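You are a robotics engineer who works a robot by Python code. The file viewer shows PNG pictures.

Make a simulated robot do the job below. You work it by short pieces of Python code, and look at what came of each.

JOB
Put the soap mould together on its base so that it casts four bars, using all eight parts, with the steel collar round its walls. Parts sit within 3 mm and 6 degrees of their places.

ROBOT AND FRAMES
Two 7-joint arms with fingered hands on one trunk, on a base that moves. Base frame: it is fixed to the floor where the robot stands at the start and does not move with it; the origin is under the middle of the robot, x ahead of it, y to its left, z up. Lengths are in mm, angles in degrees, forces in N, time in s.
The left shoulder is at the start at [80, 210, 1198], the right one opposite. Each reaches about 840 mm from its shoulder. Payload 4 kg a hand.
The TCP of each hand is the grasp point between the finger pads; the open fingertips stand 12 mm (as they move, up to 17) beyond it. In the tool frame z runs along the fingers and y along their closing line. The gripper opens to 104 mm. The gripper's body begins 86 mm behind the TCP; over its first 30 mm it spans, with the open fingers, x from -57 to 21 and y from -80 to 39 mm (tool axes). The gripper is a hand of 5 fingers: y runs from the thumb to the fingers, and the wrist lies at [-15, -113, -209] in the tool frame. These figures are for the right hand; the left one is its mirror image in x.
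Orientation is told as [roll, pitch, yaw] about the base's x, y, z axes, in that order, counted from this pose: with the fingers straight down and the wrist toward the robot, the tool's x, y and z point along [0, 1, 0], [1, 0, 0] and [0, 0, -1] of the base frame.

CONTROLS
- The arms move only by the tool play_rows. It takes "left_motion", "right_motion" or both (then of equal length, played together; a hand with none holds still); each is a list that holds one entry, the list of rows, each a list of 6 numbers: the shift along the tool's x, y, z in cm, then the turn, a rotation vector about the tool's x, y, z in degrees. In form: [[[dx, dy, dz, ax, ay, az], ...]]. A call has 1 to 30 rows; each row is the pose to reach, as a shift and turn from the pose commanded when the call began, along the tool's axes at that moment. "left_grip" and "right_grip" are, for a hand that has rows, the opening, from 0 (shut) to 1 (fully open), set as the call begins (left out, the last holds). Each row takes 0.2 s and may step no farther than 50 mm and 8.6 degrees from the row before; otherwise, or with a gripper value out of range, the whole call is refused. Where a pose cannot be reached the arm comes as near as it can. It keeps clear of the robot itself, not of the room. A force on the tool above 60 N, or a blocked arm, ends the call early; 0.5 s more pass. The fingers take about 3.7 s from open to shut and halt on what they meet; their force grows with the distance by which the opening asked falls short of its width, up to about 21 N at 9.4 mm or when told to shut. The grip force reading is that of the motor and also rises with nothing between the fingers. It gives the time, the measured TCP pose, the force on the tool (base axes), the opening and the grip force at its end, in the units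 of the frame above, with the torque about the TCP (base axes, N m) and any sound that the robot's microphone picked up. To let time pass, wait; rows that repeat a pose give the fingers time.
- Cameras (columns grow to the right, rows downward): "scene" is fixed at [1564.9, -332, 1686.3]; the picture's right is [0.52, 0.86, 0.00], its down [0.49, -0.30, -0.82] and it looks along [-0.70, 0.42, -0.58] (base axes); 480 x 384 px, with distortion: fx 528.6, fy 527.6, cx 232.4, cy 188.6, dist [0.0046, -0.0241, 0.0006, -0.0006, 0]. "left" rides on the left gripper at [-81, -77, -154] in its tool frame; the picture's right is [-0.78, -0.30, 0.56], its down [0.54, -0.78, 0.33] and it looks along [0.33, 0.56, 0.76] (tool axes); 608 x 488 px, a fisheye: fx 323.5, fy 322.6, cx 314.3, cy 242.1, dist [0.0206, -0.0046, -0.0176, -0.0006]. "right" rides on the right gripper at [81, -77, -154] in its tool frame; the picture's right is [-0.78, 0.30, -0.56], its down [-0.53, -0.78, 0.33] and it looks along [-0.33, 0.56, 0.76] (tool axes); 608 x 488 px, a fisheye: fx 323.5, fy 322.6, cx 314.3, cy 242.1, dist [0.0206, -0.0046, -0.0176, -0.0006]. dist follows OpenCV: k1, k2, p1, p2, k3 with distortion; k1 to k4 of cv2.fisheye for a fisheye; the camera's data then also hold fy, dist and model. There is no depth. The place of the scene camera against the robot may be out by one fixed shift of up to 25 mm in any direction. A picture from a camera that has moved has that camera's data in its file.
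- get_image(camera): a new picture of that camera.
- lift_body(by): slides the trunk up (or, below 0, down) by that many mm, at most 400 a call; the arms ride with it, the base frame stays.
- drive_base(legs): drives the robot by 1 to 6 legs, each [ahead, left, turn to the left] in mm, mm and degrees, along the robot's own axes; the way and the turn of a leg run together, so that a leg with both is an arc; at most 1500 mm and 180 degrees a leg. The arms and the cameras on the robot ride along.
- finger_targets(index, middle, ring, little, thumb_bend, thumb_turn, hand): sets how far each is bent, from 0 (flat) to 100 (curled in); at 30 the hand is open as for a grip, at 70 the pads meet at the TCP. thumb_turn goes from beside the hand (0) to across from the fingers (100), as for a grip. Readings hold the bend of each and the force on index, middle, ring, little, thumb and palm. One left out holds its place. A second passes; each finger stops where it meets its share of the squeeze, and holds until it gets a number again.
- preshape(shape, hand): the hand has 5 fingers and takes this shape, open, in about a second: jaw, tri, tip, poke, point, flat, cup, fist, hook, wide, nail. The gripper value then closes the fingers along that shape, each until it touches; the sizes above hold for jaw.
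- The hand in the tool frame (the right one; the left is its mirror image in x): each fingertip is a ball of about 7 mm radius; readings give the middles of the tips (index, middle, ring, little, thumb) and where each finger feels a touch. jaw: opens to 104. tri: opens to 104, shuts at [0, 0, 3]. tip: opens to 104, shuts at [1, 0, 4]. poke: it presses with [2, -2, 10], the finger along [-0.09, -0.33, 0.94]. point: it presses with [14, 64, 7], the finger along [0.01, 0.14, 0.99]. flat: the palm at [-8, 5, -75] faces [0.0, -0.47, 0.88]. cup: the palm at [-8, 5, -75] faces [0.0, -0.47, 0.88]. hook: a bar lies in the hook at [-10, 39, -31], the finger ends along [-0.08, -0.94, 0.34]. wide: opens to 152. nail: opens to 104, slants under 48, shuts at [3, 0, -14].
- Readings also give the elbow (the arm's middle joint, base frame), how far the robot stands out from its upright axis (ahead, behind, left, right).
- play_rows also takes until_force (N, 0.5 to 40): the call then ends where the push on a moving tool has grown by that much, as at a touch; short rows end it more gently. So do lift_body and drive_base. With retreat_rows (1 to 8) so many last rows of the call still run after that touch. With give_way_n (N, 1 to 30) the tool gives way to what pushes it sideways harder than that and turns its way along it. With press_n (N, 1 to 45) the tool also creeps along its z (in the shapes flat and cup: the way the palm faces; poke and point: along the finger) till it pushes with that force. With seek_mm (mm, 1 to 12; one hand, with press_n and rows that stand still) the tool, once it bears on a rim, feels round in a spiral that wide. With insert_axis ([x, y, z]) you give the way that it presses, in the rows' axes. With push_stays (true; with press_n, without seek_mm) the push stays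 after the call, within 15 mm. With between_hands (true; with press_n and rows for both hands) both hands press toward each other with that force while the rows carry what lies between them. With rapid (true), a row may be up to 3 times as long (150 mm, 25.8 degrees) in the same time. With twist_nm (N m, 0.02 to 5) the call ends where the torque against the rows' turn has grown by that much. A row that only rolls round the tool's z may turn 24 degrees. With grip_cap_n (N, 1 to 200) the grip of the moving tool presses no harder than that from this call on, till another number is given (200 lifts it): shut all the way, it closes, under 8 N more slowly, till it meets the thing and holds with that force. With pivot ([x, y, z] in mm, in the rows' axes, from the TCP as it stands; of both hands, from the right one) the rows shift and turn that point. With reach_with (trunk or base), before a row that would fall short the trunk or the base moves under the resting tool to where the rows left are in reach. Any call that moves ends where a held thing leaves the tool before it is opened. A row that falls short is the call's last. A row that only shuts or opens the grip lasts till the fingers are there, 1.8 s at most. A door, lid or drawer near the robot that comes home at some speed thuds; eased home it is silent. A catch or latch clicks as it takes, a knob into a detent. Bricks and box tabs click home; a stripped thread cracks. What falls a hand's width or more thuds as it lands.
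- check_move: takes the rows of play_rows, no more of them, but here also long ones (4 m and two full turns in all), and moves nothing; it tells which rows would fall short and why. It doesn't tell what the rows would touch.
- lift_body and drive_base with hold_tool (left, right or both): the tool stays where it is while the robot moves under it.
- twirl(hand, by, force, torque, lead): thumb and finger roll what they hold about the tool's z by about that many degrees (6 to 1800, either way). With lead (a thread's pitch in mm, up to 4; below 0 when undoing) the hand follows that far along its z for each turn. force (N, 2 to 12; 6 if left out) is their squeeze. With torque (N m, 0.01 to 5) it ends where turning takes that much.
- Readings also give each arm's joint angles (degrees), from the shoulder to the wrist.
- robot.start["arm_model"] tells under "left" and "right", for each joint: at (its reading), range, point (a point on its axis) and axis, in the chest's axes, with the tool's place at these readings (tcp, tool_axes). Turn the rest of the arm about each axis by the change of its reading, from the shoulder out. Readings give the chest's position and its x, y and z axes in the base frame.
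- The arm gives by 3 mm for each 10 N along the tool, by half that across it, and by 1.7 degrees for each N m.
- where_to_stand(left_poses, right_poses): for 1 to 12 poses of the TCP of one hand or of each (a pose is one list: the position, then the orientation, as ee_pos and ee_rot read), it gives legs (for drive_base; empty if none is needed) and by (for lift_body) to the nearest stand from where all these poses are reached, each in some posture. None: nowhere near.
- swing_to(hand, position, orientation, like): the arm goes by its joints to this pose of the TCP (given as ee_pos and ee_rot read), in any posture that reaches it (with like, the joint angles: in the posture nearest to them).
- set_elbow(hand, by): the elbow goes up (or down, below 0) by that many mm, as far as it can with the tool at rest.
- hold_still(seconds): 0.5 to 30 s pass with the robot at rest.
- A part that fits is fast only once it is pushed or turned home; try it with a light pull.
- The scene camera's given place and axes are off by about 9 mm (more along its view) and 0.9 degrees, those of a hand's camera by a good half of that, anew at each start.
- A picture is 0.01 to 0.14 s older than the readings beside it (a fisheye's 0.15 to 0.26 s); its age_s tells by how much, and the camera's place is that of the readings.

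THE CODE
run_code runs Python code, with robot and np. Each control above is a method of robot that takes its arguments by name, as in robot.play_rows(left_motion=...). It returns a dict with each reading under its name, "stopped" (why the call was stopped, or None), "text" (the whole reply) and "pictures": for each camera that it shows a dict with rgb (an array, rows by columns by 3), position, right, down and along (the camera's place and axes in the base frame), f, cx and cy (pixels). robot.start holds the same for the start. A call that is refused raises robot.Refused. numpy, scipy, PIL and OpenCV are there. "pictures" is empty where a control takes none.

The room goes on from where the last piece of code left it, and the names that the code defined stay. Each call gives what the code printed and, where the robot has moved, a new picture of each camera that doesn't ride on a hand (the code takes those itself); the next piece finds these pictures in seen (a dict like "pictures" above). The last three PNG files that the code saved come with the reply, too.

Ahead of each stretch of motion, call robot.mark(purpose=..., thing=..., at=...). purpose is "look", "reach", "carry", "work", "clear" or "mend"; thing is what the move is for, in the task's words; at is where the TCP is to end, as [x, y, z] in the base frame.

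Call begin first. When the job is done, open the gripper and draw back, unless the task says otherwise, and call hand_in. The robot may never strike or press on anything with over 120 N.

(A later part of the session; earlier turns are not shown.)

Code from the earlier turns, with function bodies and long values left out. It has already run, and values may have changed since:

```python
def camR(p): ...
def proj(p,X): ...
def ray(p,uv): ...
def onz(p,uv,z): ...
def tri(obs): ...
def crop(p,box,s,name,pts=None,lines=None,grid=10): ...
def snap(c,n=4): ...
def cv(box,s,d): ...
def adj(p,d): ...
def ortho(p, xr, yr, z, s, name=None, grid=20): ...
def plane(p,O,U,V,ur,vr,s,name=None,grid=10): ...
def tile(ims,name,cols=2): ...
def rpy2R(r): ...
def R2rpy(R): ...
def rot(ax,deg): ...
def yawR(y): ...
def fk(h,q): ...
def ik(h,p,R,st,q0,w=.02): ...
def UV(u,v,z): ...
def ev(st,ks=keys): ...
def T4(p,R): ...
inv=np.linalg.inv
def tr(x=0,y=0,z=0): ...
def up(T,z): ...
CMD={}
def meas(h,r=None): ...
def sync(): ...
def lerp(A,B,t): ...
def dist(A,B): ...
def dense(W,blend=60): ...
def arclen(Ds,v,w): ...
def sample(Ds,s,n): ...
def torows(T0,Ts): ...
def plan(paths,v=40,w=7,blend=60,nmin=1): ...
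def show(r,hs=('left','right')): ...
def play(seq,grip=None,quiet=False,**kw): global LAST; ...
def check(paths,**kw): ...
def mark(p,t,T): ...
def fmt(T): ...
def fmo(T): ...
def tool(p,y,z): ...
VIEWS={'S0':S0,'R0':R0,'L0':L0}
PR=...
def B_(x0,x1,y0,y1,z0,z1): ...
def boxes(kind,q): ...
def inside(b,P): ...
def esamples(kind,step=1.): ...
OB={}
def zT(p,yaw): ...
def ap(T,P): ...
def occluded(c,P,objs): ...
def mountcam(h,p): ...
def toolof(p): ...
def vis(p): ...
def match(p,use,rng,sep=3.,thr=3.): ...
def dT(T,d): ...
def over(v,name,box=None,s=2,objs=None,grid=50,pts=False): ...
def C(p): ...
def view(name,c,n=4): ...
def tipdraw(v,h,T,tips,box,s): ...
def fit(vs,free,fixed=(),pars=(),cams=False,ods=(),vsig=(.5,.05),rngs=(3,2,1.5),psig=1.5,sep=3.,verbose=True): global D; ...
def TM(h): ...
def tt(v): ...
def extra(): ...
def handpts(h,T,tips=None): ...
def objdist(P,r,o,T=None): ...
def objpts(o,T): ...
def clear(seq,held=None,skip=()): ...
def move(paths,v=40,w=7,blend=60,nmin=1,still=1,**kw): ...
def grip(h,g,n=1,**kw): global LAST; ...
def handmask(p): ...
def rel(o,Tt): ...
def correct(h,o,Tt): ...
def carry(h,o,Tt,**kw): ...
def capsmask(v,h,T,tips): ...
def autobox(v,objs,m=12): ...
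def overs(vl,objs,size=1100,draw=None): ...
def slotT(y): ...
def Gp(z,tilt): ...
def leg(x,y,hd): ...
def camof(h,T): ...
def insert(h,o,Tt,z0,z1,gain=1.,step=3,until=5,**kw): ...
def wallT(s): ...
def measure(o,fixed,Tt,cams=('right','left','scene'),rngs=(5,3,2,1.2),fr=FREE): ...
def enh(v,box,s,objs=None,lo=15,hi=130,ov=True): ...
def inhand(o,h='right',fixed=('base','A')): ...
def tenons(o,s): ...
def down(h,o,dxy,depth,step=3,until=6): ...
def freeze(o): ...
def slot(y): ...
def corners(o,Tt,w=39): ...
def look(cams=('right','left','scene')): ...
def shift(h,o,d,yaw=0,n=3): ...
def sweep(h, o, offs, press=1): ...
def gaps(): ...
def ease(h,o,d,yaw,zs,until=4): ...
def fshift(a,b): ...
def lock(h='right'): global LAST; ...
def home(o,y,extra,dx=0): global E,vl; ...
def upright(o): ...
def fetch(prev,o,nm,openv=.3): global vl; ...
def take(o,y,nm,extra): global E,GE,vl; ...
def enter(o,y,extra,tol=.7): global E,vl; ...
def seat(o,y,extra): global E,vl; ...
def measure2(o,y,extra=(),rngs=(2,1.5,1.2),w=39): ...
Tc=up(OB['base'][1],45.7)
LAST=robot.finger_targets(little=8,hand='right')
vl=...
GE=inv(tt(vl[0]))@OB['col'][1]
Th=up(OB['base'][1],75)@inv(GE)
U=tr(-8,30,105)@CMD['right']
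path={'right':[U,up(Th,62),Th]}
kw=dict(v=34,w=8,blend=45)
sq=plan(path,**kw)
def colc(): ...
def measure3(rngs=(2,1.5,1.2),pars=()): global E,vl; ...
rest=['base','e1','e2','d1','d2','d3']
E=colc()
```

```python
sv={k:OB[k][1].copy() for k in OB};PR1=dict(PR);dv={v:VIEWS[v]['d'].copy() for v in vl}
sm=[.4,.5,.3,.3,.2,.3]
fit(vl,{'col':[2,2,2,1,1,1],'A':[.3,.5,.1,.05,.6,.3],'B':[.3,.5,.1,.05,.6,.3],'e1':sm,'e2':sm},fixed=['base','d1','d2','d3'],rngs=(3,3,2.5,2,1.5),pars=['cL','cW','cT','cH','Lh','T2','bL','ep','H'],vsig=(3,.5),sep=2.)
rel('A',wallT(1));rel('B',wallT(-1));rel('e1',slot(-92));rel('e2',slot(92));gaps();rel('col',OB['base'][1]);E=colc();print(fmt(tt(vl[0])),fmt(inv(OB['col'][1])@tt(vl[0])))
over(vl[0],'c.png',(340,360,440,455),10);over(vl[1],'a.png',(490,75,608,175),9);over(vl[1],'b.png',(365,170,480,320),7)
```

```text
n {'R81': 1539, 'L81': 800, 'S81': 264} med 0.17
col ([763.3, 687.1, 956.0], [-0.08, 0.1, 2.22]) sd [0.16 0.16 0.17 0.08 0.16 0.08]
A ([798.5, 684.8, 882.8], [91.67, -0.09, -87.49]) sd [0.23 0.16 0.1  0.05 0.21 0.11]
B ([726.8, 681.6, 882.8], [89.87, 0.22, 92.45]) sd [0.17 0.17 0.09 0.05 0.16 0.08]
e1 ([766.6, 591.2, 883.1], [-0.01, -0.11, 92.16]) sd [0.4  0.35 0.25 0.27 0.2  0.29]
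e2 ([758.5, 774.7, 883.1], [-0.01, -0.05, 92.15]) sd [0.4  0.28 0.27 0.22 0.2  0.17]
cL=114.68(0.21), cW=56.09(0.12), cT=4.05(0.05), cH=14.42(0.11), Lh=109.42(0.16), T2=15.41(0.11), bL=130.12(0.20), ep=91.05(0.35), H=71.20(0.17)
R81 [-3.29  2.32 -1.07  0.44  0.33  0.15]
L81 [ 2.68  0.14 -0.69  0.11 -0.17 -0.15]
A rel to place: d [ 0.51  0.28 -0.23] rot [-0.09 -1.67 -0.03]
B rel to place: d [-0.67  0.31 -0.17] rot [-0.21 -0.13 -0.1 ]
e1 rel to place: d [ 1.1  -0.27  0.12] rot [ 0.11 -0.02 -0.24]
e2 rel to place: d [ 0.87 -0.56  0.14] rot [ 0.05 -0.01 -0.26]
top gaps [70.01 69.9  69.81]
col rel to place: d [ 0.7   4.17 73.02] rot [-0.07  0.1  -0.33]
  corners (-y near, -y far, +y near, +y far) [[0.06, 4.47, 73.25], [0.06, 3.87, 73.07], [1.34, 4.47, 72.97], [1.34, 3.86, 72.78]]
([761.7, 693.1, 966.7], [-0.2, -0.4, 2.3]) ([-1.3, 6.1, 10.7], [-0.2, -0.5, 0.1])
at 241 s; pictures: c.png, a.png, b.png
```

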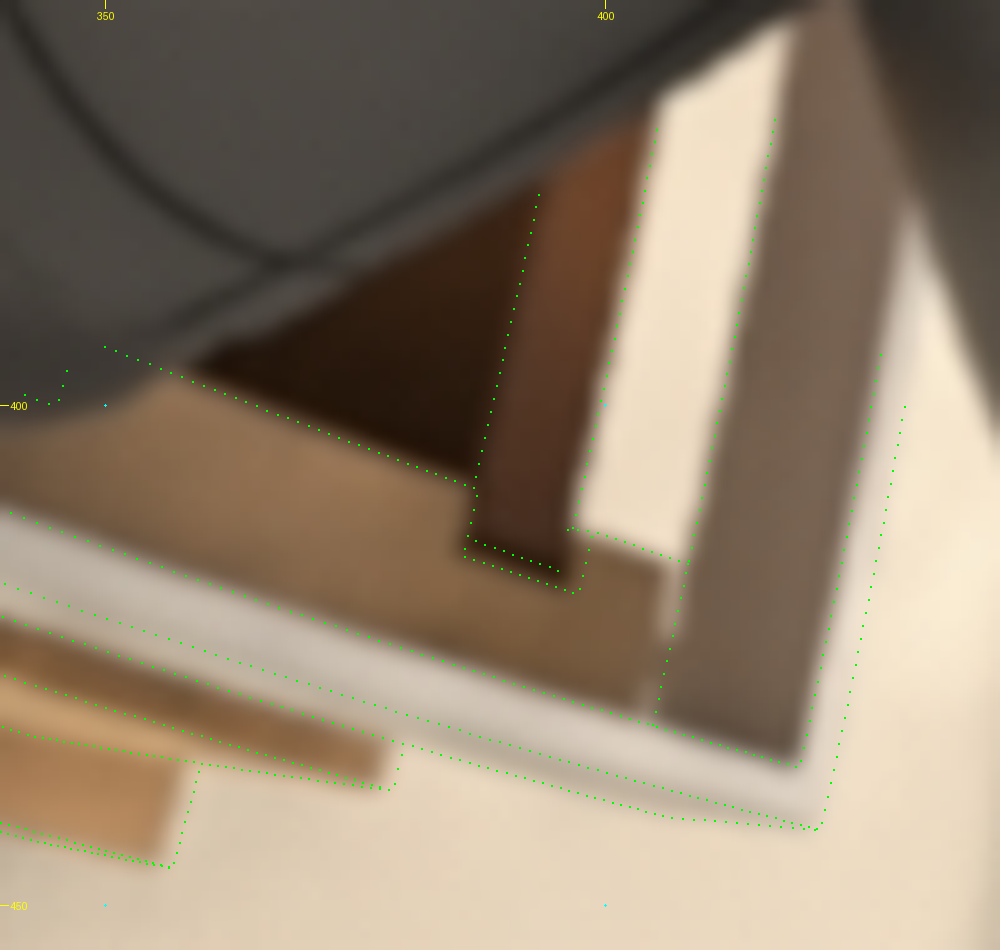

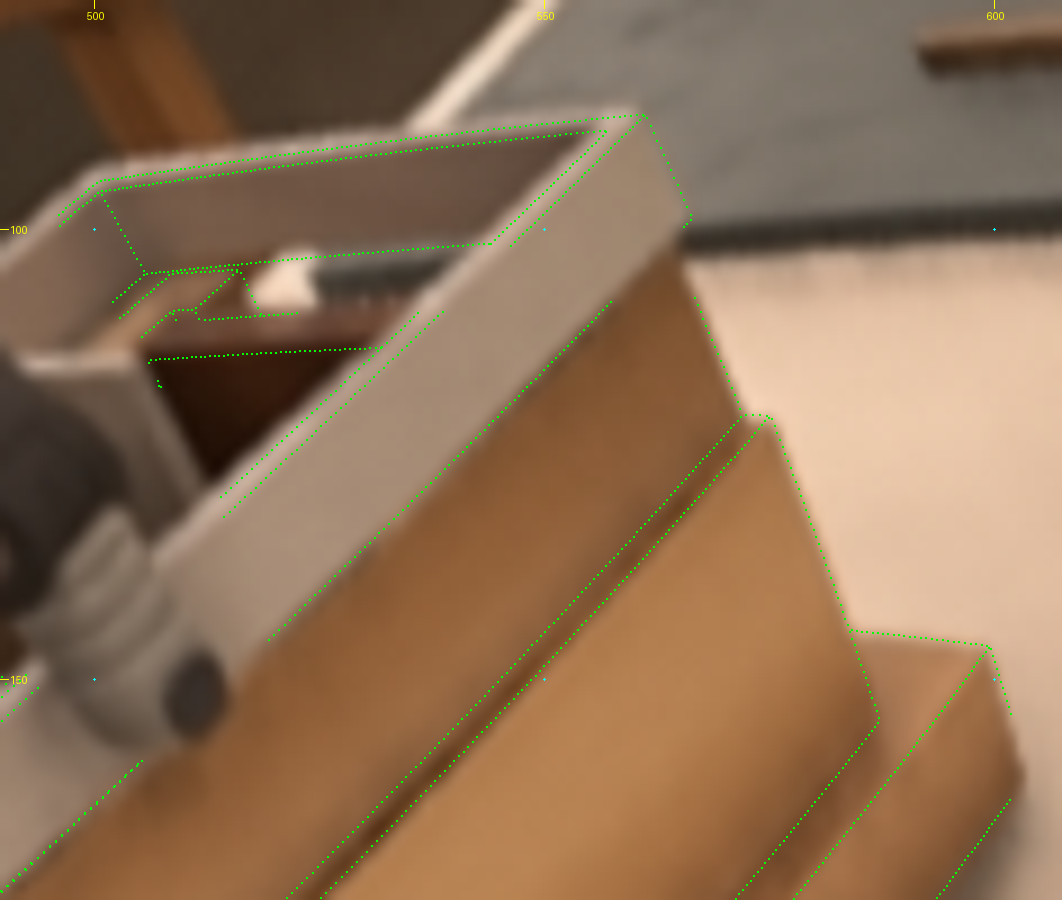

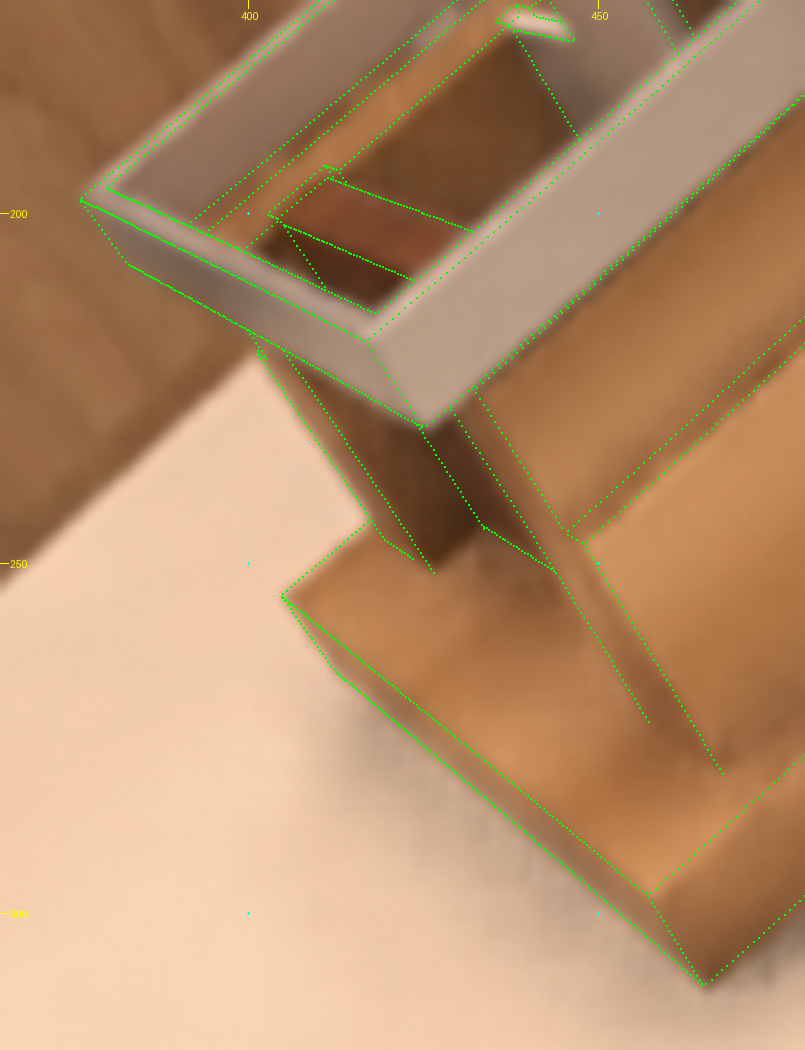

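```python
for k in sv: OB[k][1]=sv[k].copy()
PR.update(PR1)
for v in vl: VIEWS[v]['d']=dv[v].copy()
GE=inv(tt(vl[0]))@OB['col'][1]
def topc():
    # mid line of the wall tops in the base's frame
    B=inv(OB['base'][1]);out=[]
    for y in(-110,110):
        out.append(np.mean([ap(B@OB[k][1]@inv(wallT(s))@OB['base'][1],np.array([[s*51.,y,70]]))[0] for k,s in(('A',1),('B',-1))],0)-[0,y,0])
    return np.array(out)
def measure3(rngs=(2,1.5,1.2)):
    global vl,E,ERR
    pv=vl;vl=look()
    for a,b in zip(vl[:2],pv[:2]): VIEWS[a]['d']=VIEWS[b]['d'].copy()
    OB['col'][1]=tt(vl[0])@GE
    fit(vl,{},fixed=rest+['A','B'],rngs=(4,2.5),verbose=False,vsig=(2,.3));OB['col'][1]=tt(vl[0])@GE
    fit(vl,{'col':[.8,.8,.7,.4,.4,.4],'A':[.2,.3,.1,.05,.3,.2],'B':[.2,.3,.1,.05,.3,.2]},fixed=rest,rngs=rngs,verbose=False,vsig=(2,.3))
    rel('A',wallT(1));rel('B',wallT(-1));gaps();rel('col',OB['base'][1]);print('  tool',fmt(tt(vl[0])),LAST['right_finger forces'],'n',[sum(len(m[1]) for m in VIEWS[v]['M'] if m[0]=='col') for v in vl],'grip',fmt(inv(OB['col'][1])@tt(vl[0])));E=colc()
    ERR=E-np.repeat(topc(),2,0);print('  against wall tops',ERR.round(2).tolist())
print(topc())
r=shift('right','col',[-1.3,-4.0,-1.2],yaw=.28,n=4)
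measure3()
over(vl[0],'a.png',(160,120,250,210),10);over(vl[0],'b.png',(65,240,165,330),10);over(vl[0],'c.png',(340,360,440,455),10)
```

```text
[[-0.6784946   0.25844411 70.26212428]
 [-0.40551295  0.25750831 69.77412167]]
F [0.31, -0.08, -3.07] None
A rel to place: d [ 0.51  0.23 -0.19] rot [-0.06 -1.05 -0.06]
B rel to place: d [-0.7   0.31 -0.14] rot [-0.23  0.07 -0.03]
top gaps [70.4  70.45 70.49]
col rel to place: d [ 0.3  -1.16 71.77] rot [-0.02  0.11  0.18]
  tool ([761.5, 687.7, 965.5], [-0.1, -0.4, 2.9]) [13.0, 6.8, 3.6, 0.0, 23.4, 0.0] n [709, 140, 32] grip ([-1.4, 6.0, 10.8], [-0.1, -0.5, 0.2])
  corners (-y near, -y far, +y near, +y far) [[0.65, -1.33, 71.92], [0.65, -0.99, 71.71], [-0.06, -1.33, 71.83], [-0.06, -1.0, 71.63]]
  against wall tops [[1.44, -1.78, 1.66], [1.44, -1.44, 1.45], [0.55, -1.78, 2.13], [0.55, -1.44, 1.92]]
at 242 s; pictures: scene, a.png, b.png, c.png
```

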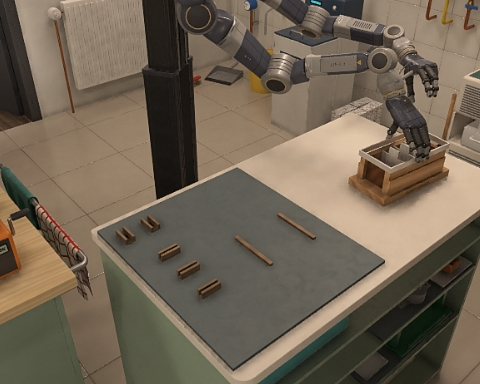

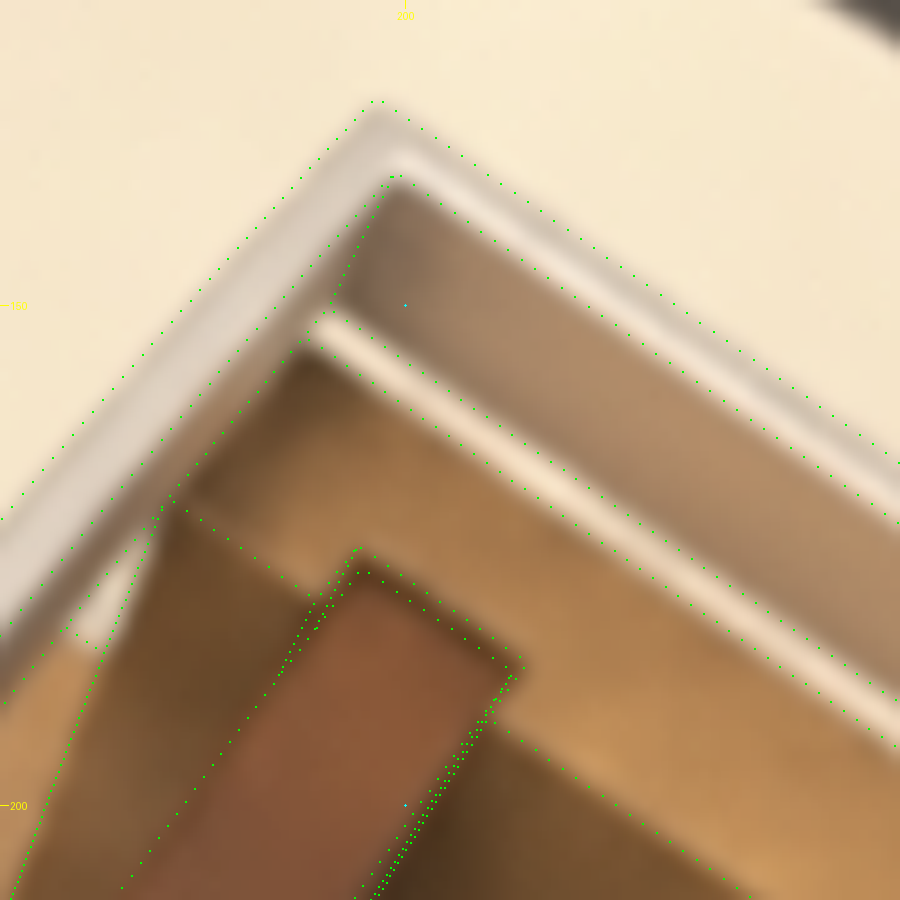

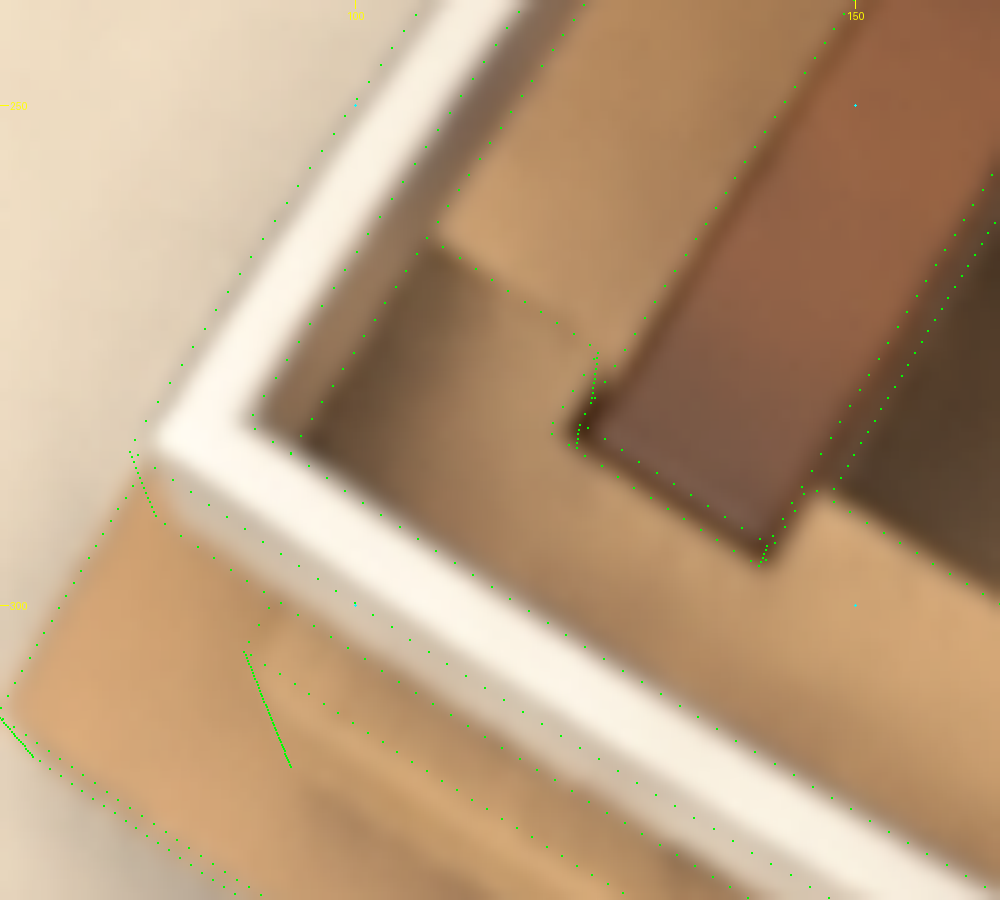

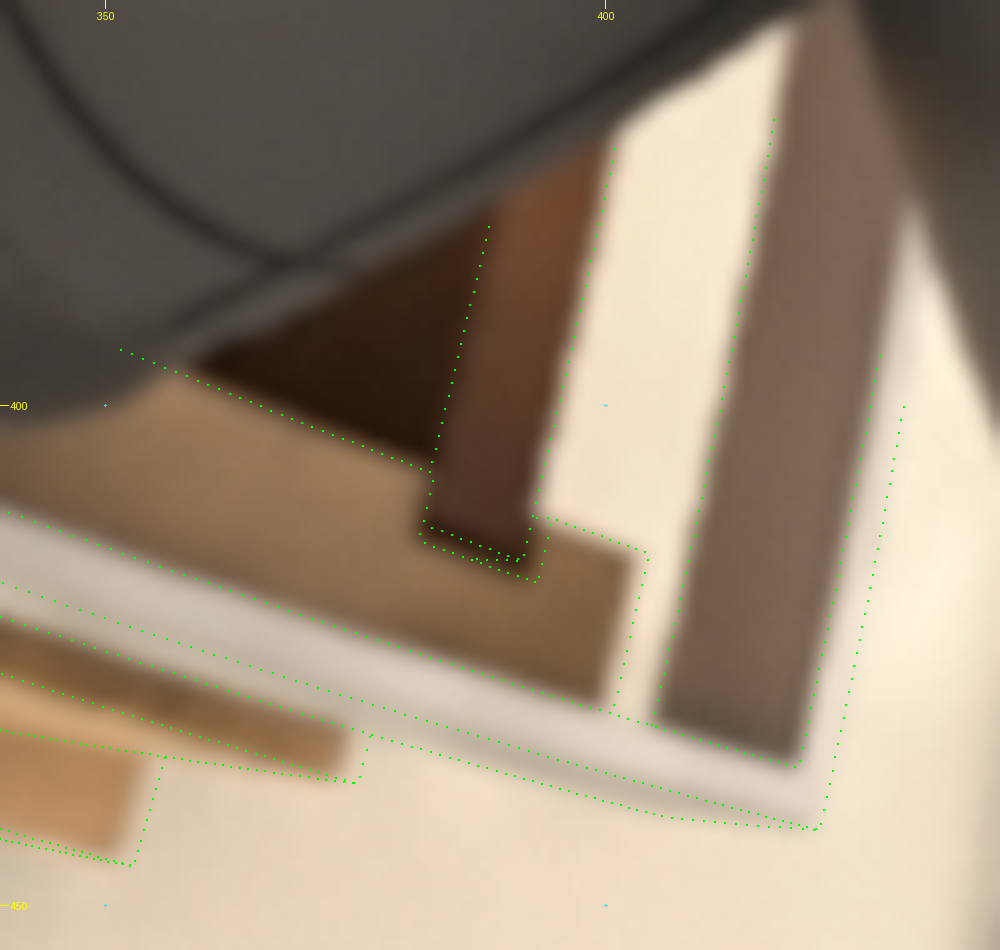

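```python
r=shift('right','col',[-.75,1.35,-.5],yaw=-.15,n=4)
measure3()
over(vl[0],'a.png',(160,120,250,210),10);over(vl[0],'b.png',(65,240,165,330),10);over(vl[0],'c.png',(340,360,440,455),10)
```

```text
F [-0.13, 0.15, -2.88] None
A rel to place: d [ 0.45  0.21 -0.26] rot [-0.07 -1.09 -0.09]
B rel to place: d [-0.75  0.19 -0.17] rot [-0.24  0.09 -0.01]
top gaps [70.22 70.36 70.49]
col rel to place: d [-0.26  0.89 71.02] rot [-0.12 -0.09  0.13]
  tool ([760.7, 689.7, 964.8], [-0.2, -0.4, 2.9]) [12.9, 6.7, 3.7, 0.0, 23.4, 0.1] n [714, 143, 36] grip ([-1.4, 6.0, 10.8], [-0.0, -0.3, 0.2])
  corners (-y near, -y far, +y near, +y far) [[-0.01, 0.77, 71.18], [-0.01, 1.01, 71.33], [-0.51, 0.77, 70.7], [-0.51, 1.01, 70.86]]
  against wall tops [[0.85, 0.39, 0.94], [0.85, 0.63, 1.1], [0.15, 0.39, 1.06], [0.15, 0.63, 1.22]]
at 243 s; pictures: scene, a.png, b.png, c.png
```

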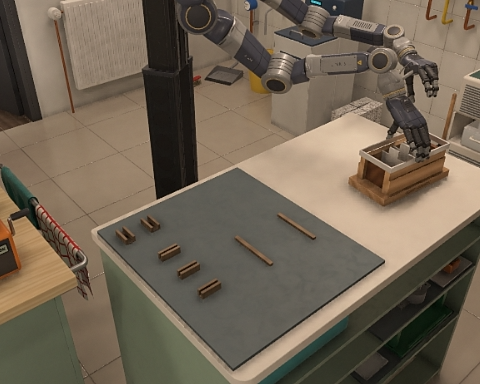

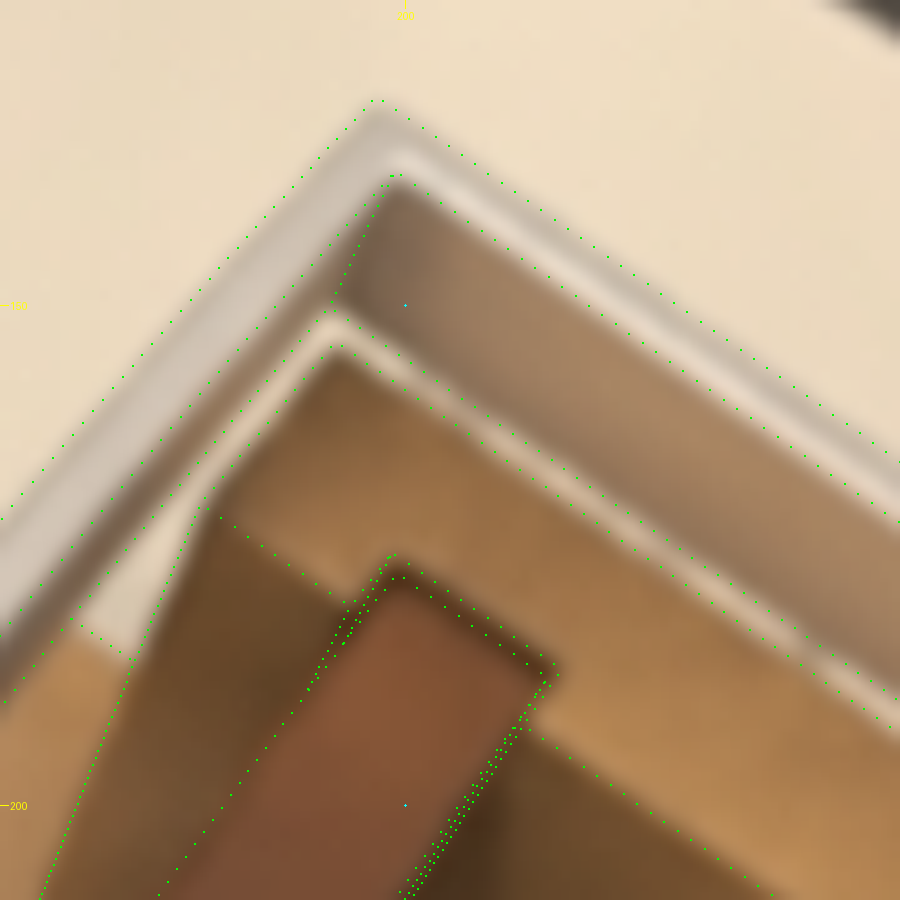

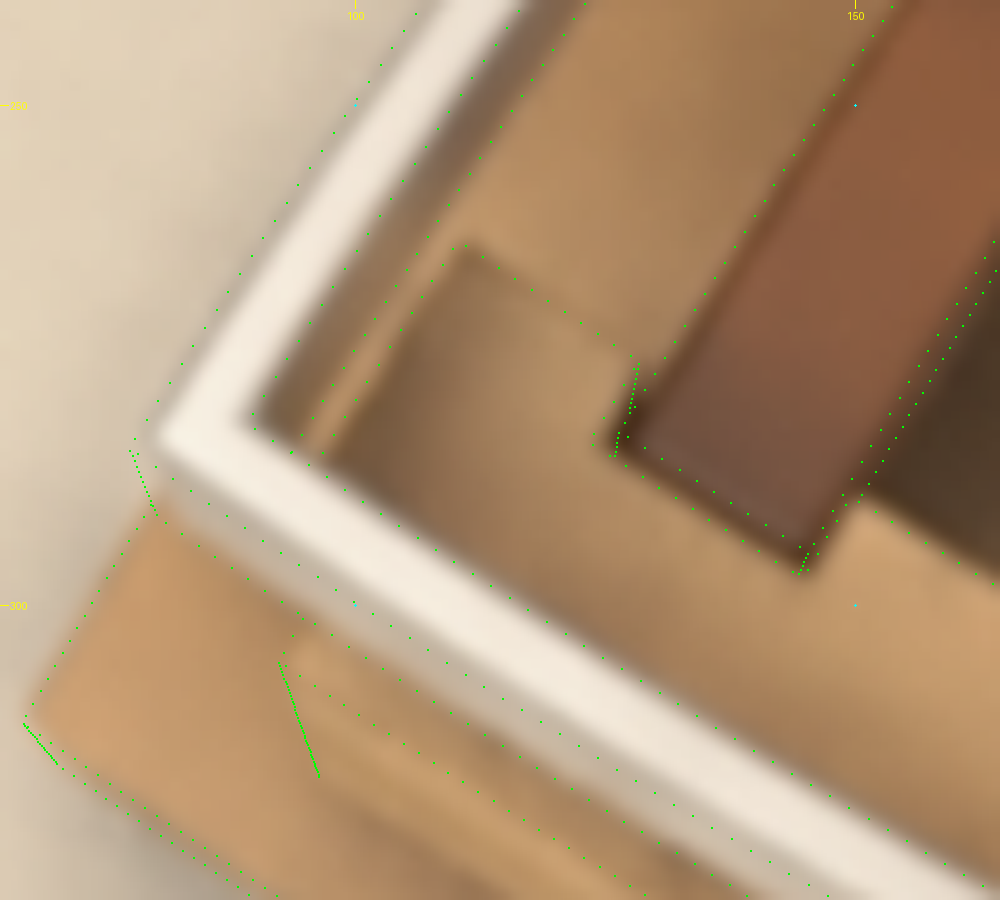

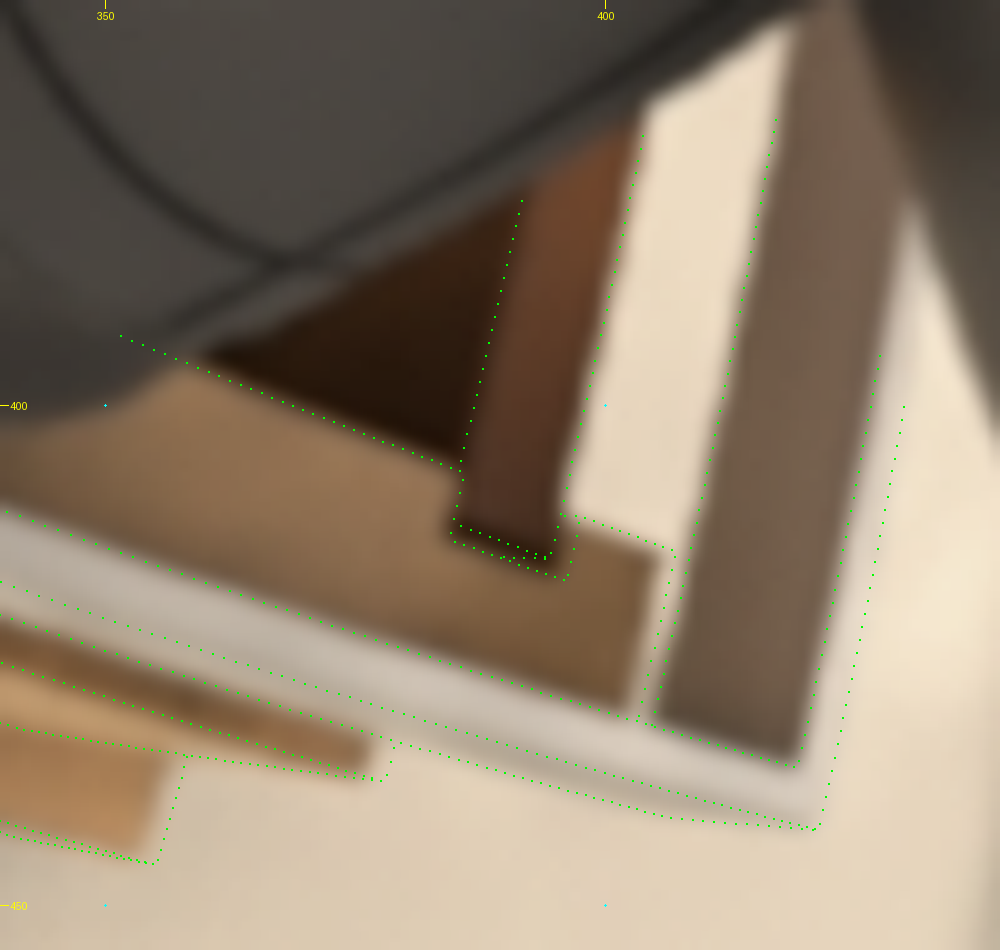

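```python
r=ease('right','col',[-.2,-.3],-.05,[.2,1,2.2,3.8,5.5,7,7,7],until=4)
measure3()
over(vl[0],'r.png',(50,100,460,470),3);over(vl[1],'l.png',(360,60,608,320),4)
```

```text
t 245.0 stopped: None {'left_mean force': [0.18, 0.24, 0.35], 'right_mean force': [-0.1, -0.16, -3.55], 'right_touch': [[6.5, 57.0, -4.0], [-11.0, 55.7, 2.8], [-28.0, 55.9, -2.1], None, [1.3, -55.1, -4.5]], "right joints allow a turn about the tool's z of": [50.0, -110.0]}
right pos [761.2, 688.8, 959.4] rot [-0.1, 0.2, 2.9] F [0.0, 0.4, -3.0] M [0.01, -0.01, -0.01] w 107.3 ff [13.0, 6.6, 3.7, 0.1, 23.4, 0.0] 
   tips [[6.2, 61.7, 1.7], [-11.2, 60.6, 3.4], [-28.5, 61.1, -0.1], [-49.8, 66.4, -27.1], [0.7, -59.6, 0.8]] 
   q [-26.2, 52.6, 37.2, 58.4, -48.9, -71.0, 32.6] elbow [400.9, 510.2, 1087.3]
A rel to place: d [ 0.49  0.17 -0.28] rot [-0.08 -1.13 -0.06]
B rel to place: d [-0.84  0.14 -0.2 ] rot [-0.25  0.16 -0.03]
top gaps [70.3  70.35 70.4 ]
col rel to place: d [-0.5  -0.24 64.14] rot [-0.26 -0.05 -0.01]
  tool ([760.5, 688.5, 958.1], [-0.2, -0.3, 2.8]) [13.0, 6.6, 3.7, 0.1, 23.4, 0.0] n [581, 133, 26] grip ([-1.5, 5.9, 11.1], [0.1, -0.3, 0.3])
  corners (-y near, -y far, +y near, +y far) [[-0.53, -0.23, 64.6], [-0.53, -0.25, 64.69], [-0.48, -0.23, 63.59], [-0.48, -0.26, 63.67]]
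  against wall tops [[0.33, -0.58, -5.64], [0.33, -0.61, -5.56], [0.19, -0.59, -6.03], [0.19, -0.61, -5.94]]
at 245 s; pictures: scene, r.png, l.png
```

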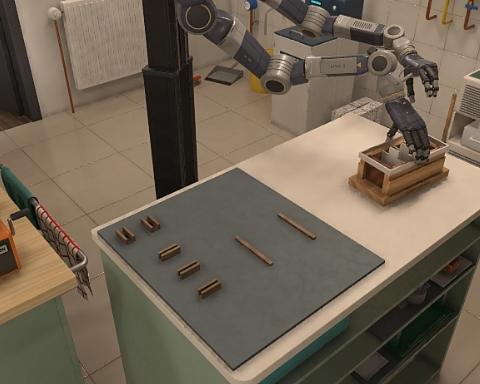

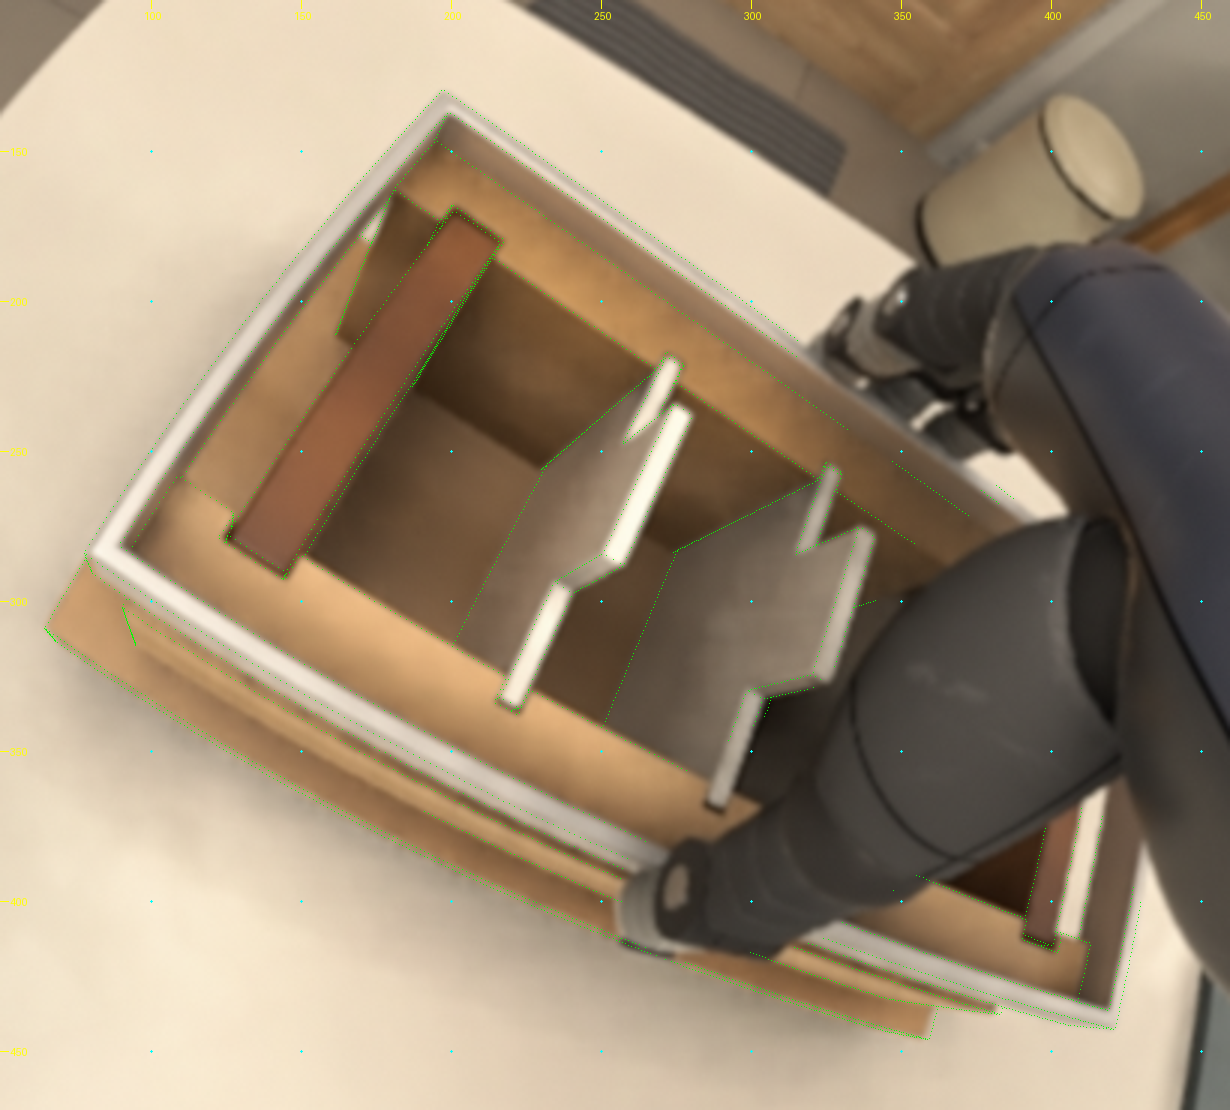

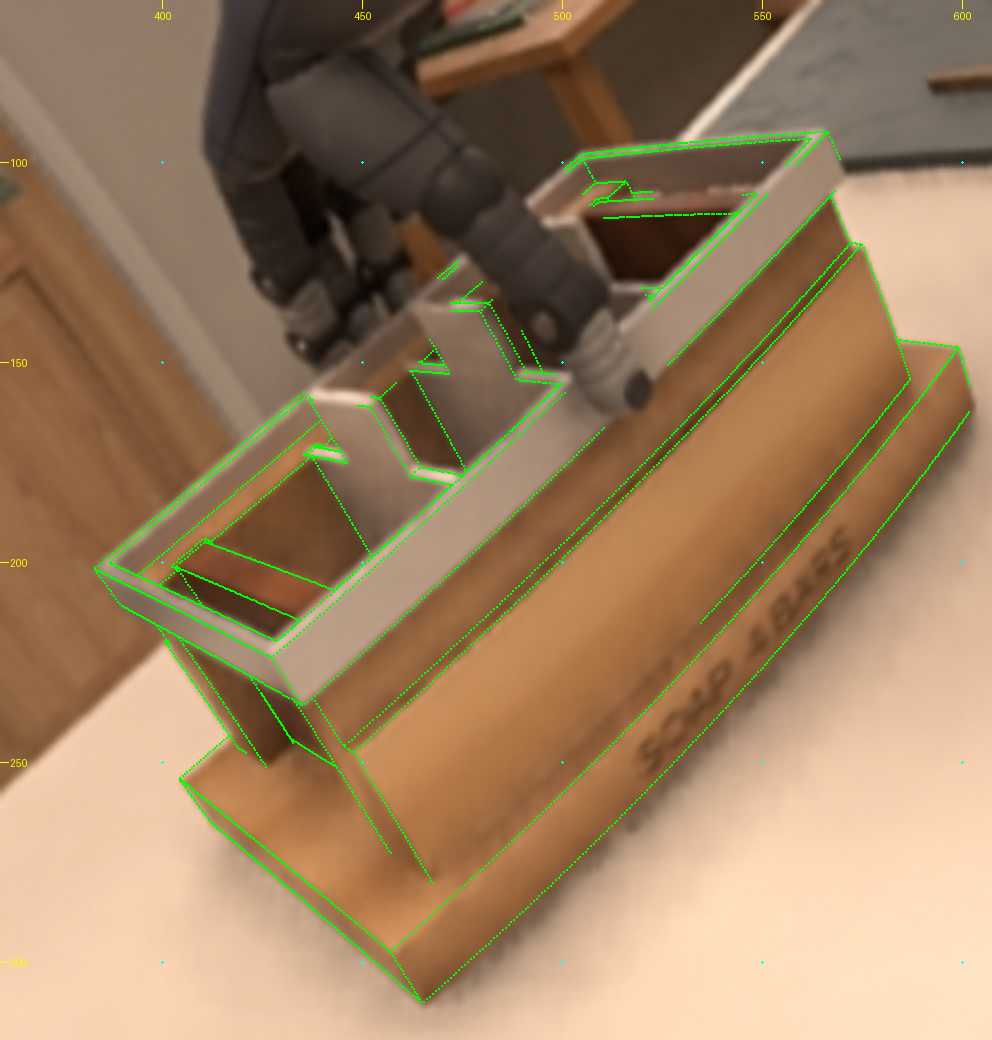

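```python
r=ease('right','col',[.1,.4],0,[1.5,4.5,8,11,13.5,15.5,17,18.3,19.3,20,20,20],until=6)
measure3()
over(vl[0],'r.png',(50,100,460,470),3);over(vl[1],'l.png',(360,60,608,320),4);over(vl[2],'s.png',(335,100,465,215),8)
```

```text
t 247.6 stopped: None {'left_mean force': [-0.04, 0.29, 0.33], 'right_mean force': [0.44, 0.39, -1.77], 'right_touch': [[6.8, 57.1, -4.9], [-10.9, 56.7, 2.8], [-27.3, 56.2, -1.4], None, [1.0, -55.2, -4.9]], "right joints allow a turn about the tool's z of": [50.0, -110.0]}
right pos [761.7, 688.0, 941.9] rot [-0.1, -0.1, 2.9] F [0.2, 0.7, -0.3] M [0.01, -0.06, 0.01] w 107.3 ff [13.6, 6.8, 3.8, 0.1, 23.2, 0.1] 
   tips [[6.2, 61.7, 1.7], [-11.2, 60.6, 3.4], [-28.5, 61.1, -0.1], [-49.8, 66.4, -27.1], [0.7, -59.6, 0.8]] 
   q [-26.0, 51.2, 37.2, 56.8, -48.8, -68.6, 34.3] elbow [400.7, 502.0, 1084.5]
A rel to place: d [ 0.58  0.08 -0.32] rot [-0.09 -0.91  0.04]
B rel to place: d [-0.83  0.19 -0.16] rot [-0.23  0.25 -0.07]
top gaps [70.77 70.6  70.43]
col rel to place: d [-0.25  0.57 46.1 ] rot [-0.06 -0.29  0.05]
  tool ([760.7, 689.4, 939.7], [-0.3, -0.2, 2.9]) [13.6, 6.8, 3.8, 0.1, 23.2, 0.1] n [344, 123, 27] grip ([-1.4, 6.0, 10.7], [-0.3, 0.1, 0.3])
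  corners (-y near, -y far, +y near, +y far) [[-0.15, 0.53, 45.96], [-0.16, 0.62, 46.49], [-0.34, 0.53, 45.71], [-0.34, 0.62, 46.24]]
  against wall tops [[0.42, 0.18, -24.27], [0.42, 0.27, -23.73], [0.16, 0.18, -23.9], [0.16, 0.27, -23.36]]
at 248 s; pictures: scene, r.png, l.png, s.png
```

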